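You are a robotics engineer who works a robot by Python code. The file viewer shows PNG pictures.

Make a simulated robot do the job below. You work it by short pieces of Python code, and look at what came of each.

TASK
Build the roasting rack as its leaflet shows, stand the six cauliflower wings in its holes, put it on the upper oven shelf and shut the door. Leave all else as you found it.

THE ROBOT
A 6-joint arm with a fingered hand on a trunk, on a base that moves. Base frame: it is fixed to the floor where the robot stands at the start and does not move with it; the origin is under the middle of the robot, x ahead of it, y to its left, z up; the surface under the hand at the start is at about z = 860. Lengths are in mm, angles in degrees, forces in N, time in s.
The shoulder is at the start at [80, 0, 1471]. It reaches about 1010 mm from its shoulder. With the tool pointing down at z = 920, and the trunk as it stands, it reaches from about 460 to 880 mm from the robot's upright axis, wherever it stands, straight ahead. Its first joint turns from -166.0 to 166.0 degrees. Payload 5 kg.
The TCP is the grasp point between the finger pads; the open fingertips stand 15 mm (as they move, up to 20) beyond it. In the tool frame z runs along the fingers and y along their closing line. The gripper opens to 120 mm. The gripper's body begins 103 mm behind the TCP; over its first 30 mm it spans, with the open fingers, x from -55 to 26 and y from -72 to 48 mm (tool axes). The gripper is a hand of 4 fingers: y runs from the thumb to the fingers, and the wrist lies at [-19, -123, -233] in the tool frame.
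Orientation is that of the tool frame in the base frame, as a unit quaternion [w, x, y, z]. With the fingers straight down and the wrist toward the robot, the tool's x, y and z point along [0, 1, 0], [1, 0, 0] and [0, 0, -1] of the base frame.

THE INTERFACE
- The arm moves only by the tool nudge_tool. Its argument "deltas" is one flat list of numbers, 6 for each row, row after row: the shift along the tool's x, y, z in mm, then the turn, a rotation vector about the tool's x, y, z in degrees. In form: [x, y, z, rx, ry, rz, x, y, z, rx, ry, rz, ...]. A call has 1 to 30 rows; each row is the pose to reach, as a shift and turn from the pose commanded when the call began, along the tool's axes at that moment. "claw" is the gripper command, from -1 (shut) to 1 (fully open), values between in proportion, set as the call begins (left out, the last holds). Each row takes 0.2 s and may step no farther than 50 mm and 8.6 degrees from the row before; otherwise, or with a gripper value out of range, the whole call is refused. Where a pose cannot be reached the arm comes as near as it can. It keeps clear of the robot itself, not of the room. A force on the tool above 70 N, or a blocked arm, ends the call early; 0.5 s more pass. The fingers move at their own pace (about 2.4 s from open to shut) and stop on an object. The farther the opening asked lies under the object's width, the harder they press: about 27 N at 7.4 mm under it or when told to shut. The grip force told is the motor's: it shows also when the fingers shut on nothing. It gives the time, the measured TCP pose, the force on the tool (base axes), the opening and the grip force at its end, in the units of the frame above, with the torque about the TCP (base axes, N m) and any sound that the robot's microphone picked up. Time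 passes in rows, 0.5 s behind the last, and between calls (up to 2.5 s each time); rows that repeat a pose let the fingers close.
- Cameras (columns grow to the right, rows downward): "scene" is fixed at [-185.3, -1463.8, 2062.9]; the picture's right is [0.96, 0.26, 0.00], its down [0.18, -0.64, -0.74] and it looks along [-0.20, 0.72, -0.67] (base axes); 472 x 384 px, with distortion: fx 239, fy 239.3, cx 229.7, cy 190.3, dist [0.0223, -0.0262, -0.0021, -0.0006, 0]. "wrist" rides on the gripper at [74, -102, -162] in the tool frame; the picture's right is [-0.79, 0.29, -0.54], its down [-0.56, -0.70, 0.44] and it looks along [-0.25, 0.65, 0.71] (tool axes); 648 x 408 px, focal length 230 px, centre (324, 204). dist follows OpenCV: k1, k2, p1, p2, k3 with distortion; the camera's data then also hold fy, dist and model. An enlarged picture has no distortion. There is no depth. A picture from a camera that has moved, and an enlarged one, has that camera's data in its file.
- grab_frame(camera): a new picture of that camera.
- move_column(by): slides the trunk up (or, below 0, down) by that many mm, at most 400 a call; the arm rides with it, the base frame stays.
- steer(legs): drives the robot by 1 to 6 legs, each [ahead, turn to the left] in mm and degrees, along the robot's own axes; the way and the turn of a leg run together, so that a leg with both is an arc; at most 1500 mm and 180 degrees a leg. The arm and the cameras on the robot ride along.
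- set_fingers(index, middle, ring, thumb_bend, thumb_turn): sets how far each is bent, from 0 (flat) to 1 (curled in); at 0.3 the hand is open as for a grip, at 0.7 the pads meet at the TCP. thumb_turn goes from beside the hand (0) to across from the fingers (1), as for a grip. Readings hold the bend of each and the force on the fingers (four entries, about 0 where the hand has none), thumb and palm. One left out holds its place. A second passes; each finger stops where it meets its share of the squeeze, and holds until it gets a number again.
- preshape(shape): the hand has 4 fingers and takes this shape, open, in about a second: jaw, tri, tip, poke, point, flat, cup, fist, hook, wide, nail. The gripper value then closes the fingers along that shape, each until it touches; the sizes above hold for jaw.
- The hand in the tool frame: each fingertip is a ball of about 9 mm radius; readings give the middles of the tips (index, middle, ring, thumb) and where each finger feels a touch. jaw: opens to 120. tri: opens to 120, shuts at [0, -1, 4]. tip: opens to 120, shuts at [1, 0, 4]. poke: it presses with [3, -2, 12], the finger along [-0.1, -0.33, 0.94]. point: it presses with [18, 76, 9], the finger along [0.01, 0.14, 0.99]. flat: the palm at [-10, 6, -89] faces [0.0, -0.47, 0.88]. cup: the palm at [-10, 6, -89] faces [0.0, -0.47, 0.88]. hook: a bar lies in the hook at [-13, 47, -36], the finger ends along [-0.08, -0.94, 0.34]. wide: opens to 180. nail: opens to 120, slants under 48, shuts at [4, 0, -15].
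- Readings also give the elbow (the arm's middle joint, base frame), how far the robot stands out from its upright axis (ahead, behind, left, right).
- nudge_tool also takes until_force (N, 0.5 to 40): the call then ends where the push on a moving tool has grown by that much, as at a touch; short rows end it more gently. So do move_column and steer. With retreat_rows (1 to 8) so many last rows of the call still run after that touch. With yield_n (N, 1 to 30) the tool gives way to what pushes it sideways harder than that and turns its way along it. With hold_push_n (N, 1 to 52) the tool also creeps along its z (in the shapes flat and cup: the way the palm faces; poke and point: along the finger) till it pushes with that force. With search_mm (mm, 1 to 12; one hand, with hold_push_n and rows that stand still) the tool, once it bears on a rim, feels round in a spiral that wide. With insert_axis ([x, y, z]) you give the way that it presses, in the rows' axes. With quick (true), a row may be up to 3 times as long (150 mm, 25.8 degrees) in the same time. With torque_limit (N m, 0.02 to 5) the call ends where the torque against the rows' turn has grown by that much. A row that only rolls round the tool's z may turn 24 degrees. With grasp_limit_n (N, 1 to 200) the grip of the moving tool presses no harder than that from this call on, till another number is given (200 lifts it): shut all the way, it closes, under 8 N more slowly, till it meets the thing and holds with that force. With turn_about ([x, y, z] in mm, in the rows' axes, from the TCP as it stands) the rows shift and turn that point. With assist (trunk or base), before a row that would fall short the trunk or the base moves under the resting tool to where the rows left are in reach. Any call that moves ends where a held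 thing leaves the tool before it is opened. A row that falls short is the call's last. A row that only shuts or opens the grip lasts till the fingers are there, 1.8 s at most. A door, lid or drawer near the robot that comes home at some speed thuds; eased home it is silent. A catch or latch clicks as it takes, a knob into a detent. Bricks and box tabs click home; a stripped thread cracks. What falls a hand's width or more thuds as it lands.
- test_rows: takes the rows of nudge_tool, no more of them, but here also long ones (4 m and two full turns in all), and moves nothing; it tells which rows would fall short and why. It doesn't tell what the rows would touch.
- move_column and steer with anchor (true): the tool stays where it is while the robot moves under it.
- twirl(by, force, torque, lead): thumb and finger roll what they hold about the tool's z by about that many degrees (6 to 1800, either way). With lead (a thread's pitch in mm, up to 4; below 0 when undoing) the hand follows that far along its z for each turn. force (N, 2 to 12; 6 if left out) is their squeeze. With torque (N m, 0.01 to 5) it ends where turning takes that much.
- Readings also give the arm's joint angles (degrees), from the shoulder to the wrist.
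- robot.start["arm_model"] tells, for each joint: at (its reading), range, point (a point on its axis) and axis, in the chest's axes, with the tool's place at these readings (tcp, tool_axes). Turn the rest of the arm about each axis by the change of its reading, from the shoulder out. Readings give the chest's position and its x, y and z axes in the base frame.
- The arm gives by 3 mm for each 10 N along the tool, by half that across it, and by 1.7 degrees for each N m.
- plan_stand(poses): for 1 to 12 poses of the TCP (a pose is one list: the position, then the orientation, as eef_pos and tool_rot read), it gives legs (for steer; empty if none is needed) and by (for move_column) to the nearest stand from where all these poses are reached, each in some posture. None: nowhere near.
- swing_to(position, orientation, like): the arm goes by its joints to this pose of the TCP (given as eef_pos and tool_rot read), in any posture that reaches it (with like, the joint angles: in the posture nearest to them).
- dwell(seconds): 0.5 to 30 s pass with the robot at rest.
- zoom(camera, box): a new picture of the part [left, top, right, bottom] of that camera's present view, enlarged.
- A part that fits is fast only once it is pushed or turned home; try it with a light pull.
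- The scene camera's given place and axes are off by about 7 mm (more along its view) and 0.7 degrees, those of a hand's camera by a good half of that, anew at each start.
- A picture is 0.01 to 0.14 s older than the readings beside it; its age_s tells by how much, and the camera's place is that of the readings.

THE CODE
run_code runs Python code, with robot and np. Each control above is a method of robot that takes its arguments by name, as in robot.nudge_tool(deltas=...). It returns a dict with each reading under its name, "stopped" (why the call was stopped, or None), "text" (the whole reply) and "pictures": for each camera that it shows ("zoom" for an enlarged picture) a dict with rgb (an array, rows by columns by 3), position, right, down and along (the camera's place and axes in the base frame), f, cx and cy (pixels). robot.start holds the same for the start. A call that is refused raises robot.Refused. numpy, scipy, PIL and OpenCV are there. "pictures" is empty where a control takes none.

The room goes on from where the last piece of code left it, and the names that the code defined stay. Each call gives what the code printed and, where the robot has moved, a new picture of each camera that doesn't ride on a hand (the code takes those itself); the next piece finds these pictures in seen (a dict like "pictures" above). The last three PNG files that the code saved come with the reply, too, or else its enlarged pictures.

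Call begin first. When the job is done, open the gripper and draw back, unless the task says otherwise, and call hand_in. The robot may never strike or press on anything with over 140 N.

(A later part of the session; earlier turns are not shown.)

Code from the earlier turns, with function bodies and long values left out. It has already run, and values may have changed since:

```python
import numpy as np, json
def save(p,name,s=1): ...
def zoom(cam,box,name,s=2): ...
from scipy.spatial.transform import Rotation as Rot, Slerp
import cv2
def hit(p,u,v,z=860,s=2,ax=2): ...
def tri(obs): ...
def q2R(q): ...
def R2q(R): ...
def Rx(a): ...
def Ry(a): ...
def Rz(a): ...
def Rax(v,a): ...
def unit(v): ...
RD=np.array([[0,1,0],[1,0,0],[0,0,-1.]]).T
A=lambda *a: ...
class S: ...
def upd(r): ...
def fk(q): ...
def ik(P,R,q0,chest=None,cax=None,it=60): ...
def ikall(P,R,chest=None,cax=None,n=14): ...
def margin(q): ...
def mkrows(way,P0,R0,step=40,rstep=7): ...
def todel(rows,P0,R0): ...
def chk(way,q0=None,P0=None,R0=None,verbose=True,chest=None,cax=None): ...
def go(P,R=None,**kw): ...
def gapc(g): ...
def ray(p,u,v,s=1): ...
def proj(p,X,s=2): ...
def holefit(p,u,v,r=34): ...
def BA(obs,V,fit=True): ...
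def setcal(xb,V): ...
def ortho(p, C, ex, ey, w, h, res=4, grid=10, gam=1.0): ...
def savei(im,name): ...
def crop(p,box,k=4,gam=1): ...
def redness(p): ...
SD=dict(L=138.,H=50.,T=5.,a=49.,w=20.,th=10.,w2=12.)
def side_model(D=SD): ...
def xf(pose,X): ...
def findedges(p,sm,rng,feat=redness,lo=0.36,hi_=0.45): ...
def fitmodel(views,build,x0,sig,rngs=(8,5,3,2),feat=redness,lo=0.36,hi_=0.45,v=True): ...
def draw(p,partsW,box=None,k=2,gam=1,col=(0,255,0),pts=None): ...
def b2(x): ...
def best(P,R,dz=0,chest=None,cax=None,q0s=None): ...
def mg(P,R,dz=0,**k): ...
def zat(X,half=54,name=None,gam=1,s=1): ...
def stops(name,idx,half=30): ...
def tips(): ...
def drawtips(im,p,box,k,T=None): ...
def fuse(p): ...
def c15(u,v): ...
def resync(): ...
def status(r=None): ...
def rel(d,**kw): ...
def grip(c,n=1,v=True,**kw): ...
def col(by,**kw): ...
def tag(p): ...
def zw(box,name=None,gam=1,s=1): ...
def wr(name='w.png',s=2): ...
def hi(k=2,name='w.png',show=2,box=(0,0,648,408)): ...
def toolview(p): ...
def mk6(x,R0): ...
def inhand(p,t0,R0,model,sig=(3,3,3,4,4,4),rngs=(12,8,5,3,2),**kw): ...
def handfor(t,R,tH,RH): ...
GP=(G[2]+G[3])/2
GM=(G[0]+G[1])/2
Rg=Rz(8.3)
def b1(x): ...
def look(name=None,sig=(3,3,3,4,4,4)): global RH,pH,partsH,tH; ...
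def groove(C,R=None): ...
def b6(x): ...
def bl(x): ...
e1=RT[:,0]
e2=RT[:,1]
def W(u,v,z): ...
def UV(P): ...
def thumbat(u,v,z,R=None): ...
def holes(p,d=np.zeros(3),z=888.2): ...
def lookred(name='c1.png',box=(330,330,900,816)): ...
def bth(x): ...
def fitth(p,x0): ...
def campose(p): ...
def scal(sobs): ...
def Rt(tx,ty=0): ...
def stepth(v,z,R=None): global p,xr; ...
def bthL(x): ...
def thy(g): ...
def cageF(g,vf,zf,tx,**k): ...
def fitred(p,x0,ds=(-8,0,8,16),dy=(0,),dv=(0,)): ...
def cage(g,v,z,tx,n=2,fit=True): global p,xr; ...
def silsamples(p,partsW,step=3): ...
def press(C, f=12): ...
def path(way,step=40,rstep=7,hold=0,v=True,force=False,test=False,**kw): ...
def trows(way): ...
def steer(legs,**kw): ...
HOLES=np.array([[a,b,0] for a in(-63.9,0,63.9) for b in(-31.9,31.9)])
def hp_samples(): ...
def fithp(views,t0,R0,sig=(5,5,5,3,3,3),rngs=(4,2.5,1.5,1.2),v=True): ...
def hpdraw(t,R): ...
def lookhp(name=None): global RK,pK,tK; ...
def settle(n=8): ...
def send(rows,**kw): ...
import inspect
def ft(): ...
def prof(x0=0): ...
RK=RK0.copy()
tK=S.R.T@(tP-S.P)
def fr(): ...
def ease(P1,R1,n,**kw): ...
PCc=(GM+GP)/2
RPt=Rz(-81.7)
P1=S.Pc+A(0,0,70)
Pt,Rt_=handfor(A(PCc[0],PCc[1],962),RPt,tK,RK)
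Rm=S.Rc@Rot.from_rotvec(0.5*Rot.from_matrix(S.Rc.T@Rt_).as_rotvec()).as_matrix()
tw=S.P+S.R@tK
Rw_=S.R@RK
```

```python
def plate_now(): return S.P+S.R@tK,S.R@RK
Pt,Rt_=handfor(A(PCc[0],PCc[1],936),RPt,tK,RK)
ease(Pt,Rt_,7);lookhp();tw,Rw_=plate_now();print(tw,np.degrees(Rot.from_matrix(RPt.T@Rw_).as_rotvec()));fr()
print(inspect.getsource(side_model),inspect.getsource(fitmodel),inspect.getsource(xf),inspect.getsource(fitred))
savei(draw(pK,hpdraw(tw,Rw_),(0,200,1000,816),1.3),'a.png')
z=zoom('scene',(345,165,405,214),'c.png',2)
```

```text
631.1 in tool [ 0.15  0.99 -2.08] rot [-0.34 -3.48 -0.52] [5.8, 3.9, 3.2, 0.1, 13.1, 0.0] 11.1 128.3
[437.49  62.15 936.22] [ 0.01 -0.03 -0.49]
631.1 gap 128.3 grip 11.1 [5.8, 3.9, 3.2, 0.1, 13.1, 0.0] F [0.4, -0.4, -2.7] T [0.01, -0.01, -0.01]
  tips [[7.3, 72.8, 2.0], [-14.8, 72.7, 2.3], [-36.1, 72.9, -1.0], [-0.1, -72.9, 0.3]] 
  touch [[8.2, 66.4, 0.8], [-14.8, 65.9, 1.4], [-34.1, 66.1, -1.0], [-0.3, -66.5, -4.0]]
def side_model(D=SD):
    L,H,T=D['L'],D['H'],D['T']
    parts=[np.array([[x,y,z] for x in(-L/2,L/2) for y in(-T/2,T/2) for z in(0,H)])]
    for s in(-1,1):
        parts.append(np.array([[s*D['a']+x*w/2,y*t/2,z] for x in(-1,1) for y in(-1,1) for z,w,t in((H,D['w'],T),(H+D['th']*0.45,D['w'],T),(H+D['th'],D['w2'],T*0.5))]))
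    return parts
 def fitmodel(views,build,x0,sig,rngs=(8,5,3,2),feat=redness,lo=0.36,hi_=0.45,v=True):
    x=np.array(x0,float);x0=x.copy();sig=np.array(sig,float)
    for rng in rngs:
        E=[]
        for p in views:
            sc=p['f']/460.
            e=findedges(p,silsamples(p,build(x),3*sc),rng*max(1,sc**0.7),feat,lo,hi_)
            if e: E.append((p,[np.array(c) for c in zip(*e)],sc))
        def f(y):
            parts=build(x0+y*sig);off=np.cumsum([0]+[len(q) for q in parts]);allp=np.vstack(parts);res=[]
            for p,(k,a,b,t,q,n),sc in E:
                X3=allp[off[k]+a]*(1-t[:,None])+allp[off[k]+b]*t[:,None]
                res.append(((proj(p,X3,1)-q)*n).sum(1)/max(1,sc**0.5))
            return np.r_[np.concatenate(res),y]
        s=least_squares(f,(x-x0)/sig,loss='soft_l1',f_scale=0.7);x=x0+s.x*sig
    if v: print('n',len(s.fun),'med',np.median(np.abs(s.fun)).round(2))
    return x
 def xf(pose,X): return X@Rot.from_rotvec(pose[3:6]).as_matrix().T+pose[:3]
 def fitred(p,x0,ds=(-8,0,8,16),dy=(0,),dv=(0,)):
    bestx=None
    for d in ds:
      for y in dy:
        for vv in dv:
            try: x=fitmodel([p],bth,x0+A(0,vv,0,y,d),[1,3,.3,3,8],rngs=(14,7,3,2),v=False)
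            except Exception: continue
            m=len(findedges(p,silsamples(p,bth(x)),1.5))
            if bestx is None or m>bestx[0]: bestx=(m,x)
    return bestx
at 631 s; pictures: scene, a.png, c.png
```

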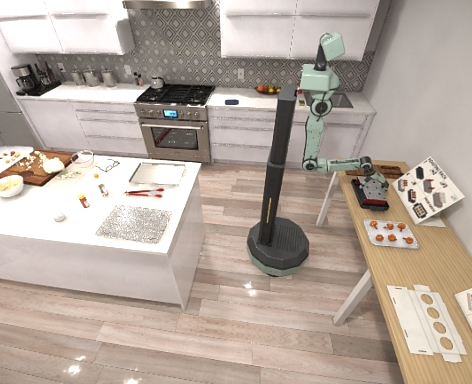

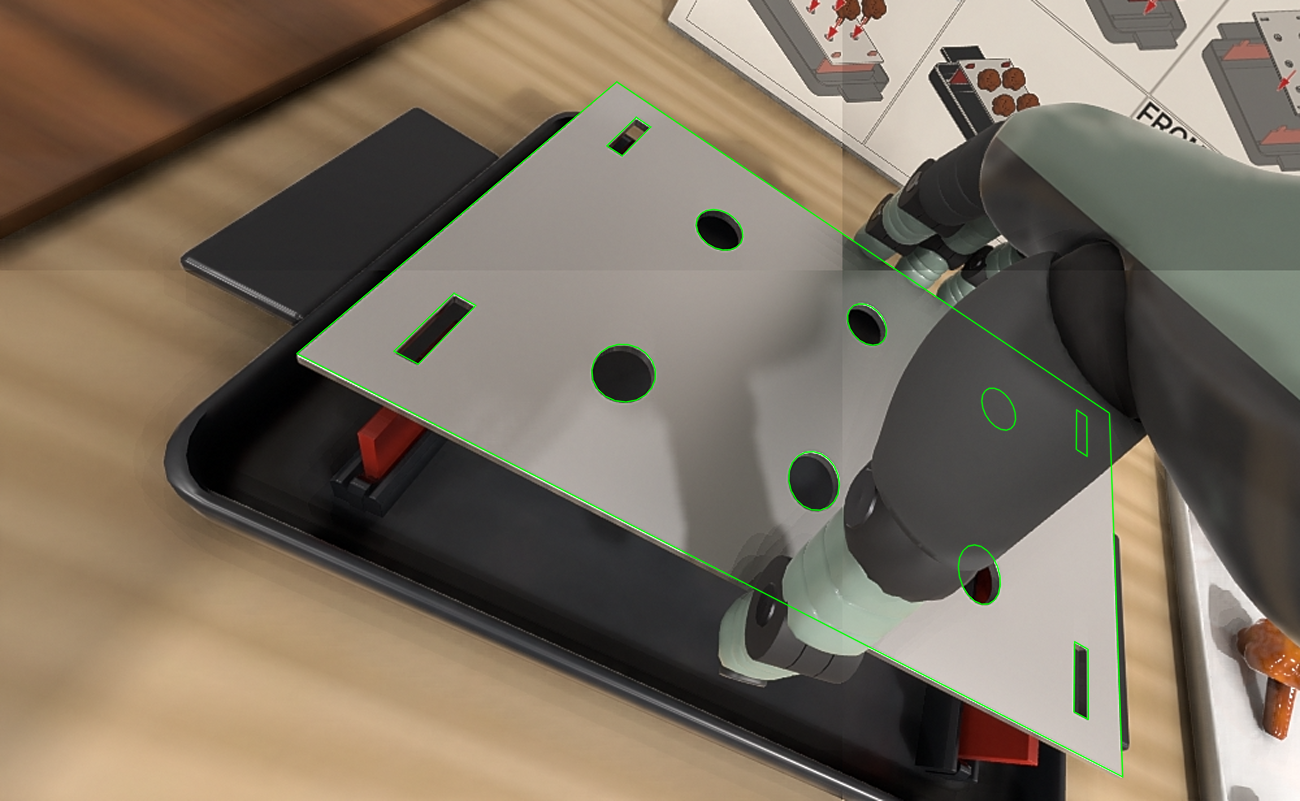

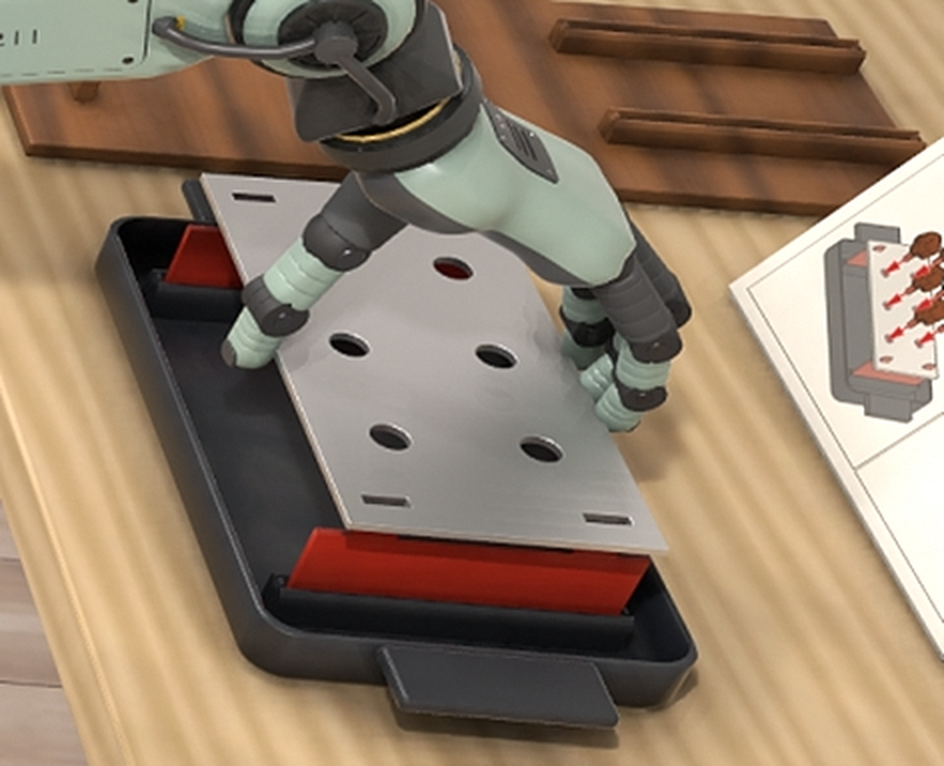

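```python
def redw(G,z=865): return [q@Rg.T+A(G[0],G[1],z) for q in side_model()]
print(Rg,SD)
ims=[]
for G in (GP,GM):
    Xc=A(G[0],G[1],895)-Rg[:,0]*62
    p=zat(Xc,half=54)
    p['position']=pK['position'];
    dp=None
    ims.append(draw(p,redw(G)[:1]+hpdraw(tw,Rw_)[:1],None,1,gam=0.7))
savei(np.hstack(ims),'a.png')
savei(draw(pK,redw(GP)+redw(GM)+hpdraw(tw,Rw_),(150,230,950,816),1.6,gam=0.8),'b.png')
```

```text
[[ 0.99 -0.14  0.  ]
 [ 0.14  0.99  0.  ]
 [ 0.    0.    1.  ]] {'L': np.float64(137.8693420018457), 'H': np.float64(49.59918522743852), 'T': np.float64(4.448714139473512), 'a': np.float64(45.850062454330526), 'w': np.float64(17.369099421887004), 'th': np.float64(12.334900361691815), 'w2': np.float64(13.162986755223423)}
at 631 s; pictures: a.png, b.png
```

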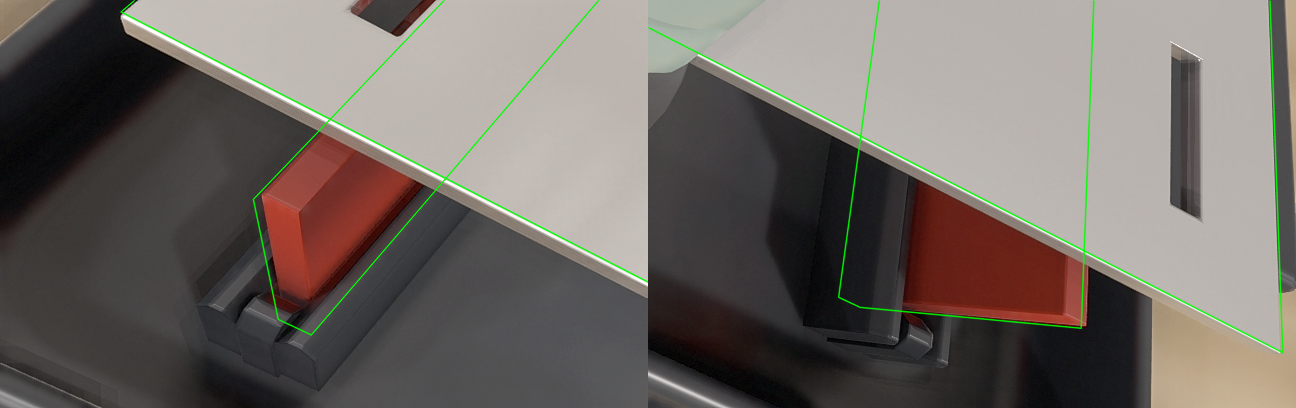

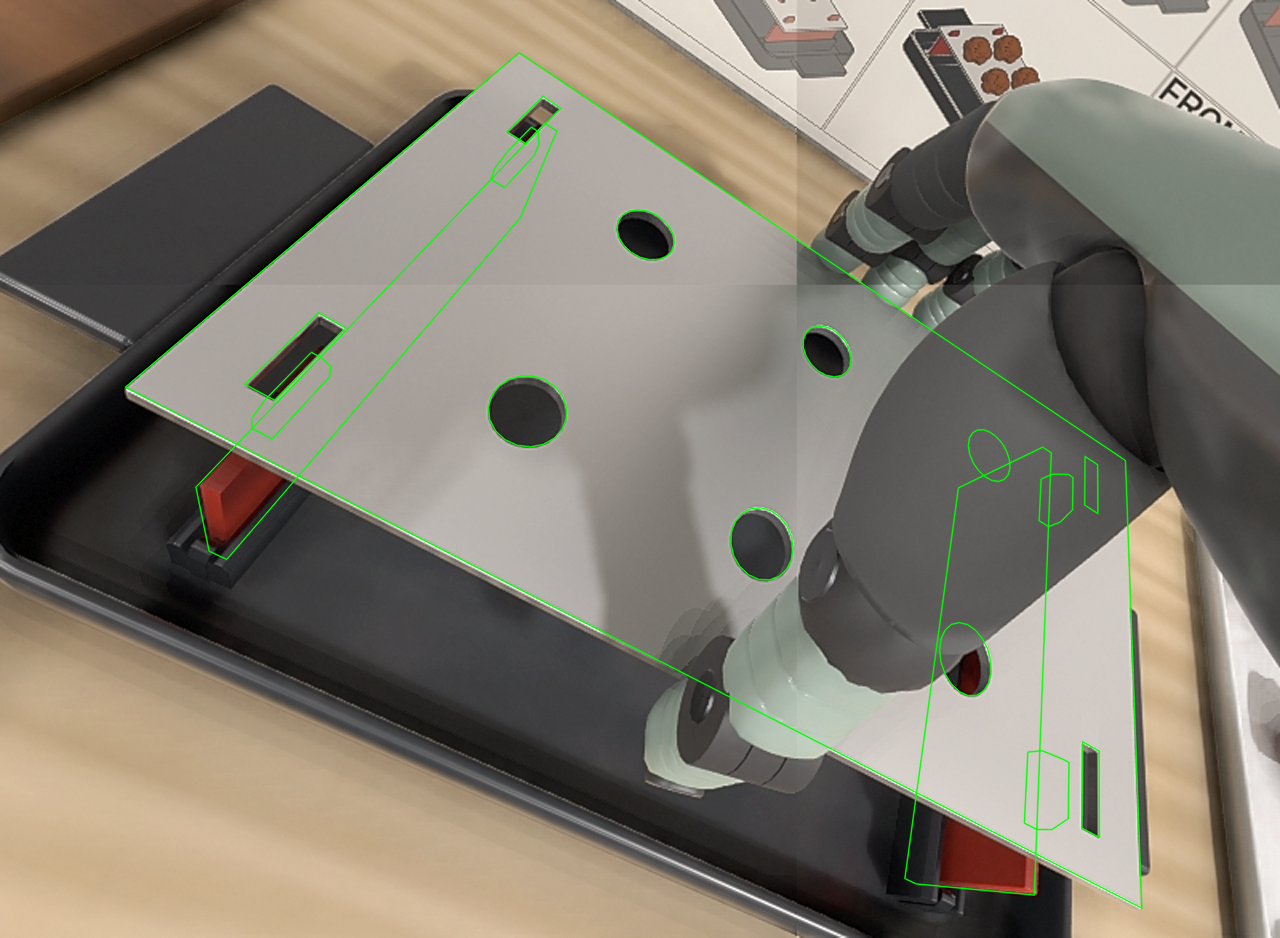

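```python
go(S.Pc+A(-0.2,-1.0,-2),Rz(0.35)@S.Rc,v=False)
r=rel((0,0,-9),step=1.5,until_force=2.5);fr();lookhp();tw,Rw_=plate_now();print(tw,np.degrees(Rot.from_matrix(RPt.T@Rw_).as_rotvec()))
savei(draw(pK,hpdraw(tw,Rw_),(150,230,950,816),1.6,gam=0.8),'b.png')
```

```text
t 633.3 P [436.9  61.8 924.1] err [0.5  0.78 0.99] [ 0.14 -0.09 -0.03] F [ 0.5  0.4 -3.2] T [0.01, 0.01, 0.07] gap 127.7 grip 10.7 q [ -1.  -3.   0. 106.   9. -64.  -8.] stop None {'touch': [[7.6, 65.5, 1.9], [-14.2, 66.0, 2.1], [-35.8, 65.7, -1.7], [0.1, -65.5, -3.8]]}
633.3 gap 127.7 grip 10.7 [5.4, 3.5, 4.3, 0.1, 12.5, 0.1] F [0.5, 0.4, -3.2] T [0.01, 0.01, 0.07]
  tips [[7.3, 72.8, 2.0], [-13.3, 73.6, 1.3], [-36.5, 71.9, -0.2], [0.2, -73.3, 0.4]] 
  touch [[7.6, 65.5, 1.9], [-14.2, 66.0, 2.1], [-35.8, 65.7, -1.7], [0.1, -65.5, -3.8]]
633.3 in tool [ 0.52  0.75 -1.81] rot [-0.43 -2.99 -0.75] [5.4, 3.5, 4.3, 0.1, 12.5, 0.1] 10.7 127.7
[437.49  62.29 925.98] [ 0.19  0.84 -0.31]
at 633 s; pictures: scene, b.png
```

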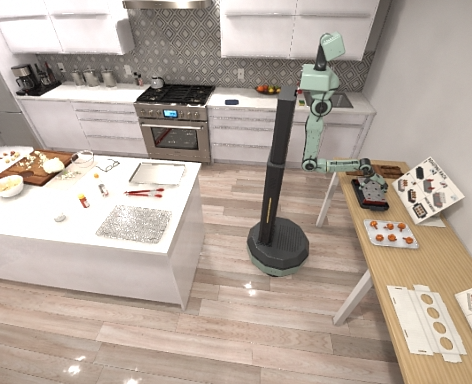

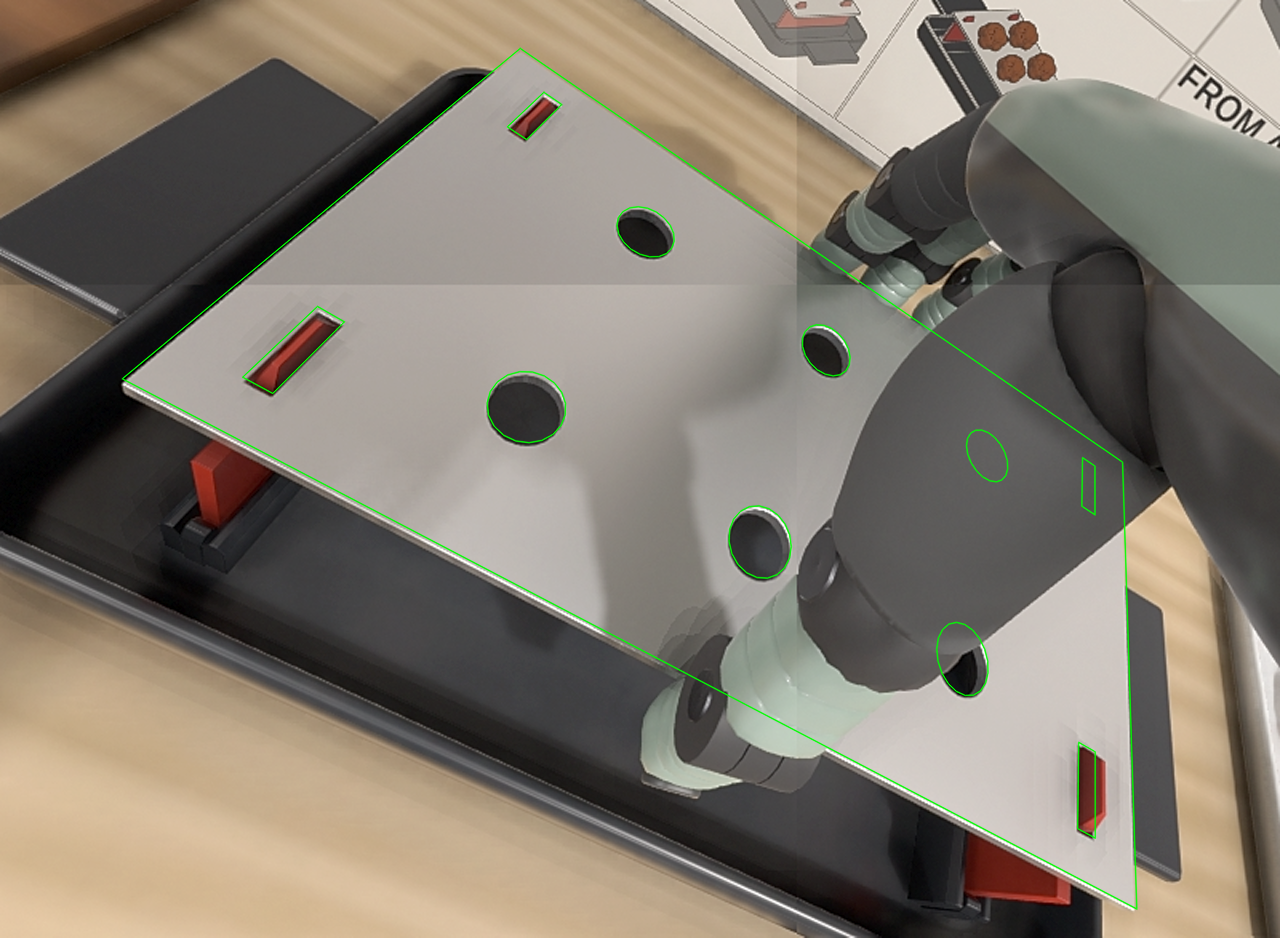

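```python
r=rel((0,0,-8.5),step=1.2,until_force=3.5);upd(robot.dwell(seconds=0.5));fr();lookhp();tw,Rw_=plate_now();print(tw,np.degrees(Rot.from_matrix(RPt.T@Rw_).as_rotvec()))
savei(draw(pK,hpdraw(tw,Rw_)[:1],(150,230,950,816),1.6,gam=0.8),'b.png')
z=zoom('scene',(345,165,405,214),'c.png',2)
```

```text
t 635.5 P [437.4  60.6 917.9] err [ 1.   -0.42  3.29] [ 0.14 -0.09 -0.03] F [ 0.4  0.1 -0.8] T [-0.03, 0.03, 0.0] gap 127.6 grip 11.2 q [ -1.  -3.   0. 105.   9. -63.  -8.] stop stopped in row 8: the force on the tool changed by as much as was asked; the commanded pose now lies on the row's line, as far along as the tool got {'touch': [[8.2, 65.8, 2.5], [-13.8, 65.6, 1.9], [-36.4, 65.8, -1.2], [-0.3, -66.6, -3.9]], 'stopped in row 8': "the force on the tool changed by as much as was asked; the commanded pose now lies on the row's line, as far along as the tool got"}
636.0 gap 127.6 grip 11.2 [5.2, 3.5, 4.5, 0.0, 13.4, 0.1] F [0.24, 0.11, -1.22] T [-0.05, 0.01, 0.04]
  tips [[7.3, 72.8, 2.0], [-14.3, 73.0, 3.0], [-36.5, 71.9, -0.2], [0.2, -73.3, 0.4]] 
  touch [[8.0, 66.5, 2.4], [-14.1, 66.6, 1.5], [-36.1, 65.8, -1.3], [0.5, -65.6, -4.0]]
636.0 in tool [ 0.31  0.74 -1.88] rot [-0.66 -3.74 -0.69] [5.2, 3.5, 4.5, 0.0, 13.4, 0.1] 11.2 127.6
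[438.01  60.87 919.83] [-0.03  0.09 -0.25]
at 636 s; pictures: scene, b.png, c.png
```

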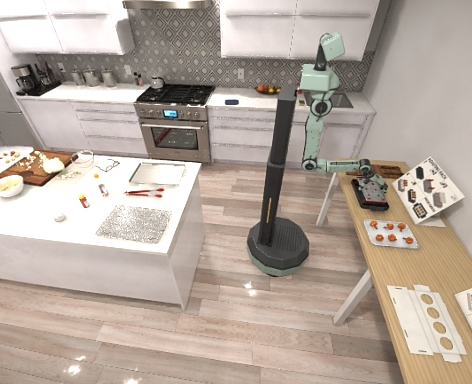

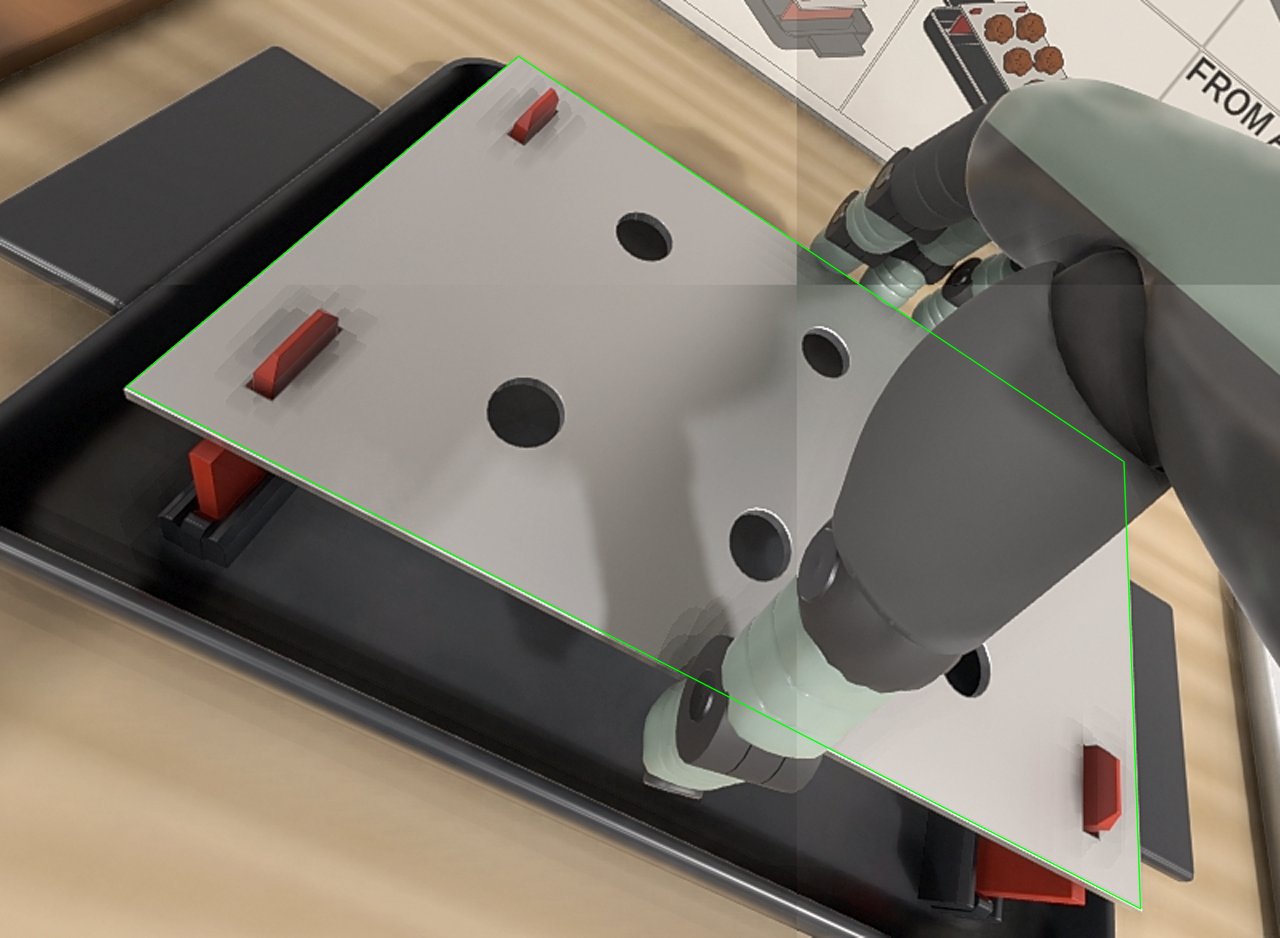

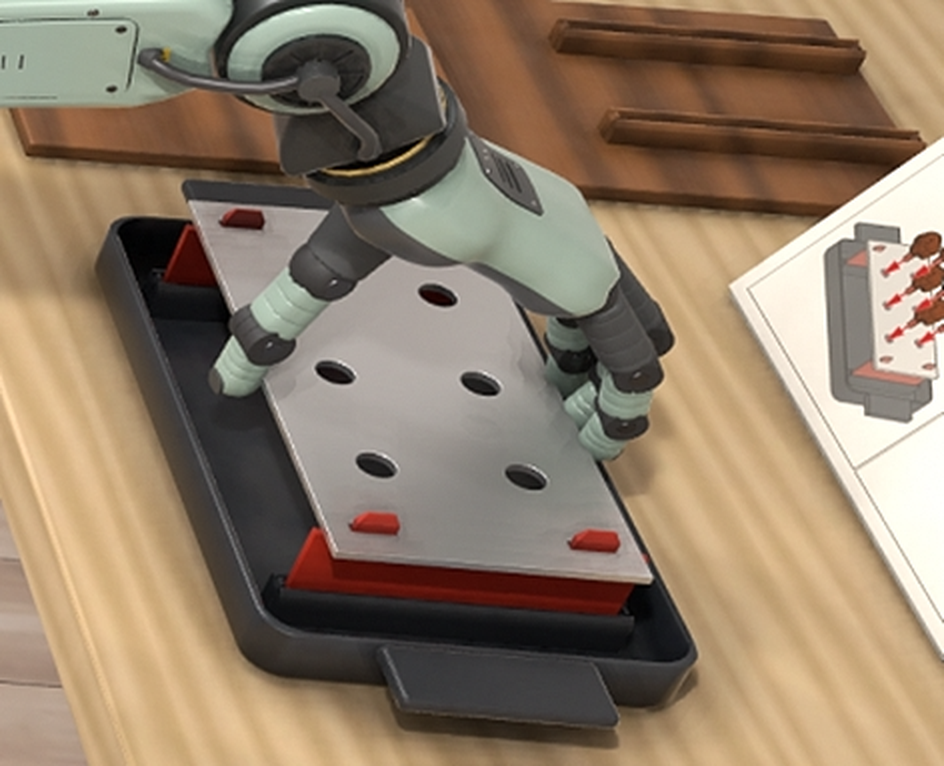

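```python
rel((0,0,-0.8),v=False)
grip(146/90-1,5,v=False);fr();lookhp();tw,Rw_=plate_now();print(tw,np.degrees(Rot.from_matrix(RPt.T@Rw_).as_rotvec()))
S.learn=True
rel((0,0,60),step=15)
p=hi(2,None);tQ,RQ=fithp([p],tw,Rw_,sig=(3,3,3,2,2,2));print(tQ,np.degrees(Rot.from_matrix(RPt.T@RQ).as_rotvec()))
savei(draw(p,hpdraw(tQ,RQ),(0,0,1296,816),1),'a.png')
```

```text
638.3 gap 146.7 grip 0.0 [0.0, 0.1, 0.0, 0.0, 0.0, 0.0] F [-0.01, 0.04, -0.14] T [0.02, 0.0, 0.02]
  tips [[7.9, 82.1, -3.2], [-14.5, 82.2, -3.2], [-36.1, 82.5, -8.1], [-0.6, -82.9, -5.1]] 
  touch None
638.3 in tool [ 0.53  0.55 -3.01] rot [-0.69 -3.81 -0.6 ] [0.0, 0.1, 0.0, 0.0, 0.0, 0.0] 0.0 146.7
[436.05  61.87 919.56] [-0.06  0.02 -0.16]
t 639.6 P [436.9  60.3 977.5] err [-0.5 -0.3  0.4] [ 0.09 -0.07 -0.  ] F [-0.2  0.2 -0.2] T [0.0, 0.02, 0.0] gap 146.7 grip 0.0 q [ -1.  -1.   0. 113.   9. -73.  -6.] stop None {}
n 205 med 0.23
[437.55  61.95 920.27] [-0.09  0.06 -0.17]
at 640 s; pictures: scene, a.png
```

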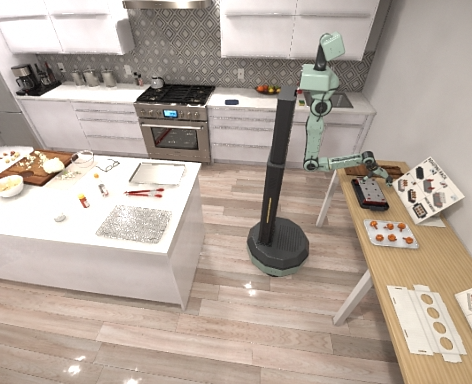

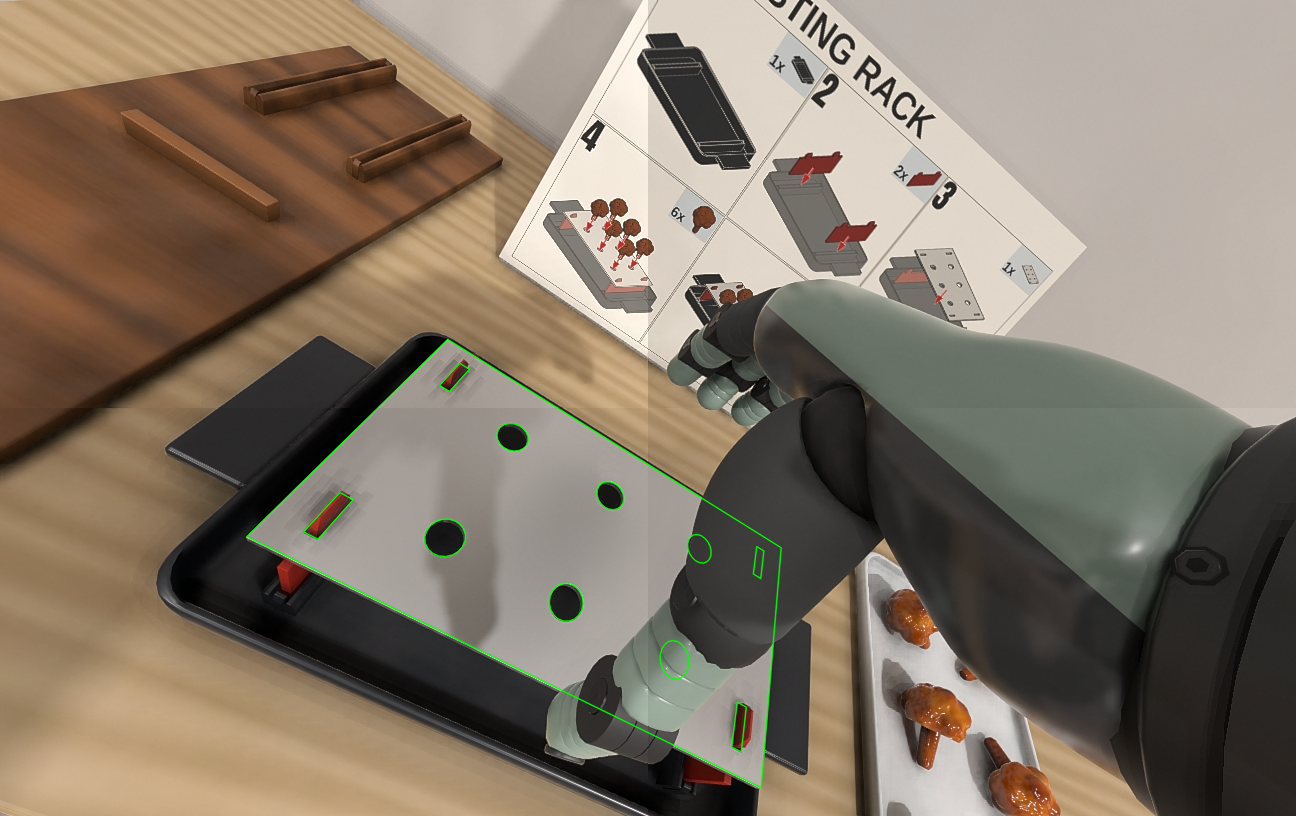

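```python
upd(robot.preshape(shape='jaw'));grip(gapc(30),8,v=False,grasp_limit_n=200);fr()
Rv=Rz(8.2)@RD
def press2(C,f=14):
    P=A(C[0],C[1],945);go(P+A(0,0,25),Rv,step=30,v=False);go(P,Rv,step=8,v=False,until_force=3)
    S.learn=False
    go(A(C[0],C[1],925),Rv,step=1,until_force=2,v=False);z1=S.P[2];t=S.r.get('touch')
    go(A(C[0],C[1],920),Rv,step=0.6,until_force=f,v=False);z2=S.P[2]
    print('touch',z1,t,'pressed',z2,S.F,[l for l in S.r['text'].split('\n') if 'sound' in l or 'hear' in l or 'click' in l]);fr()
    go(A(C[0],C[1],975),Rv,step=8,v=False);S.learn=True
# finger row (x=8..-36) just inside the red plate
press2(GP-e2*0-Rv[:,0]*(-3));press2(GM-Rv[:,0]*(-3))
go(A(PCc[0],PCc[1],985),Rv,v=False)
p=hi(2,None);tQ2,RQ2=fithp([p],tQ,RQ,sig=(3,3,3,2,2,2));print(tQ2,np.degrees(Rot.from_matrix(RPt.T@RQ2).as_rotvec()))
savei(draw(p,hpdraw(tQ2,RQ2),(0,0,1296,816),1),'a.png')
```

```text
643.8 gap 30.9 grip 0.1 [0.0, 0.0, 0.0, 0.0, 0.0, 0.1] F [-0.08, -0.05, -0.09] T [-0.01, 0.0, 0.01]
  tips [[6.8, 23.6, 5.3], [-14.4, 24.1, 4.7], [-35.4, 25.0, 0.6], [0.1, -24.9, 3.0]] 
  touch None
touch 934.9 None pressed 936.0 [0.2 0.3 3. ] []
653.4 gap 27.8 grip 0.2 [0.0, 0.0, 0.0, 0.1, 2.8, 0.0] F [0.2, 0.3, 3.0] T [0.03, 0.09, 0.0]
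  tips [[7.9, 24.8, 4.7], [-14.4, 24.1, 4.7], [-35.4, 25.0, 0.6], [-0.4, -24.2, 4.2]] 
  touch [None, None, None, [5.2, -29.3, 16.4]]
touch 935.6 [[12.7, 24.8, 15.7], None, None, None] pressed 935.9 [-0.3  0.2  2.7] []
664.5 gap 30.4 grip 0.1 [1.2, 0.1, 0.0, 0.1, 1.4, 0.0] F [-0.3, 0.2, 2.7] T [0.0, -0.01, -0.01]
  tips [[7.6, 26.1, 7.3], [-14.4, 24.1, 4.7], [-35.4, 25.0, 0.6], [-0.3, -29.1, 3.9]] 
  touch [[11.6, 29.6, 16.1], None, None, [4.5, -32.8, 15.8]]
n 226 med 0.26
[437.06  61.09 920.33] [-0.21  0.07 -0.25]
at 667 s; pictures: scene, a.png
```

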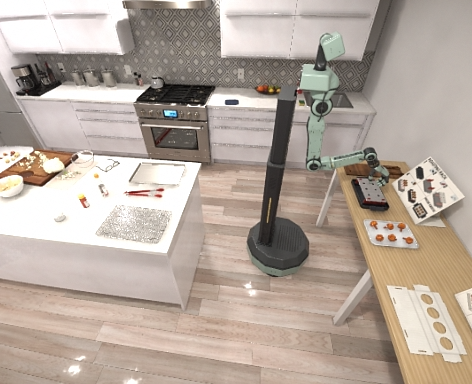

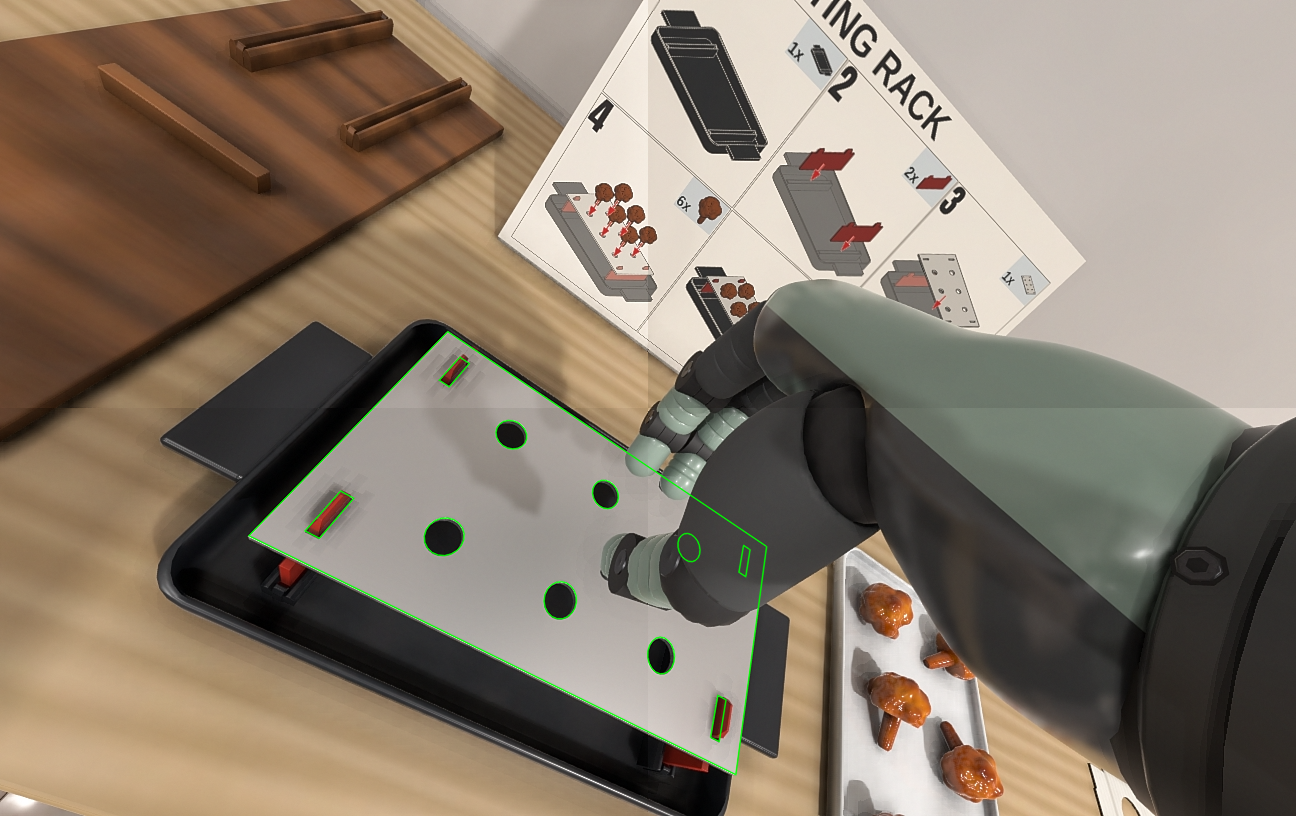

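```python
tQ=(tQ+tQ2)/2;tQ[2]=920;RQ=Rz(-81.9)
HW_=[tQ+RQ@A(h[0],h[1],0) for h in HOLES];print([UV(h).round(1) for h in HW_])
grip(gapc(70),3,v=False)
Vw=[]
for P,R in ((W(500,-450,975),Rv),(W(610,-440,975),Rv)):
    print(mg(P,R))
path([(W(480,-200,1000),Rv),(W(500,-450,975),Rv)])
Vw.append(hi(3,None));savei(crop(Vw[-1],(300,350,1200,1200),1.2),'a.png')
go(W(620,-440,975),Rv)
Vw.append(hi(3,None));savei(crop(Vw[-1],(0,350,1200,1224),1.1),'b.png')
```

```text
[array([409.6,  63.9, 920. ]), array([473.4,  64. , 920. ]), array([409.7,   0. , 920. ]), array([473.5,   0.1, 920. ]), array([409.8, -63.9, 920. ]), array([473.6, -63.8, 920. ])]
47
-1
t 672.0 P [ 555.9 -377.6  972.6] err [-1.86 -1.57 -2.4 ] [ 0.23  0.26 -0.17] F [-0.2  1.  -0.8] T [-0.04, 0.01, 0.03] gap 66.8 grip 0.1 q [ 40.  42.   0.  49.  29. -67. -54.] stop None {}
Traceback (most recent call last):
  File "code122", line 9, in <module>
    go(W(620,-440,975),Rv)
    ~~^^^^^^^^^^^^^^^^^^^^
  File "code4", line 93, in go
    def go(P,R=None,**kw): return path([(P,R)],**kw)
                                  ~~~~^^^^^^^^^^^^^^
  File "code84", line 4, in path
    if w[0]>8 and not force: raise Exception('unreachable %s'%(w,))
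                             ^^^^^^^^^^^^^^^^^^^^^^^^^^^^^^^^^^^^^^
Exception: unreachable (37.27688883211534, 21.32948012662899, np.float64(15.84594672244825), array([ 32.46,  56.1 ,   0.  ,  23.33,  25.88, -52.73, -49.93]))
at 672 s; pictures: scene, a.png
```

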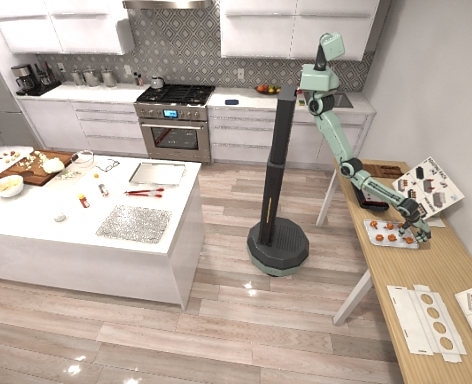

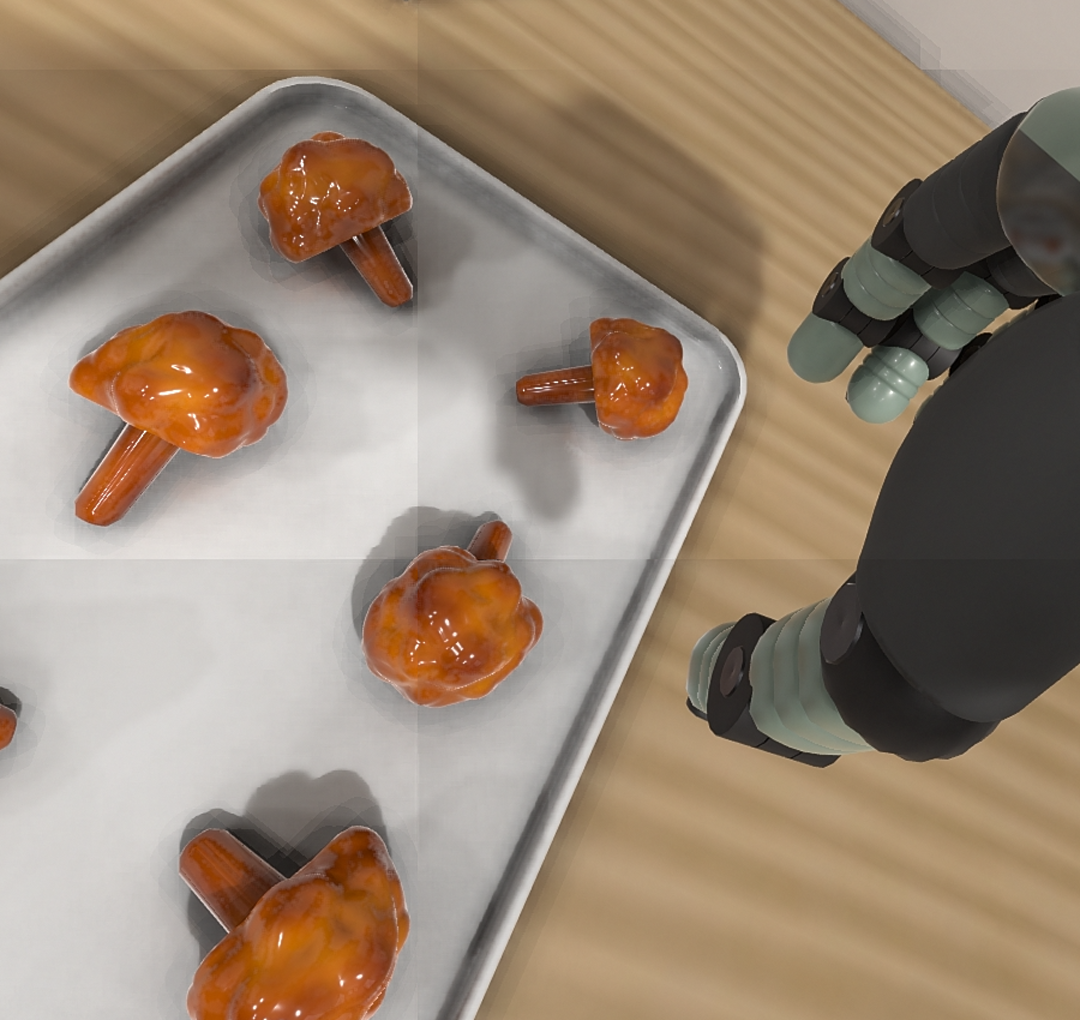

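```python
cands=[(W(420,-400,1000),Rv),(W(530,-380,1000),Rv),(W(500,-280,1000),Rz(-40)@Rv),(W(540,-230,1010),Rz(50)@Rv)]
for P,R in cands: print(mg(P,R))
ims=[]
for P,R in cands:
    try:
        go(P,R,v=False);Vw.append(hi(3,None));ims.append(cv2.resize(Vw[-1]['rgb'],(648,408),interpolation=cv2.INTER_AREA))
    except Exception as e: print(e)
while len(ims)<4: ims.append(ims[0]*0)
savei(np.vstack([np.hstack(ims[:2]),np.hstack(ims[2:])]),'a.png')
savei(np.hstack([ortho(v_,W(490,-370,880),-e2,e1,260,330,res=2.4) for v_ in Vw[:3:2]]),'b.png')
```

```text
32
43
40
22
at 679 s; pictures: scene, a.png, b.png
```

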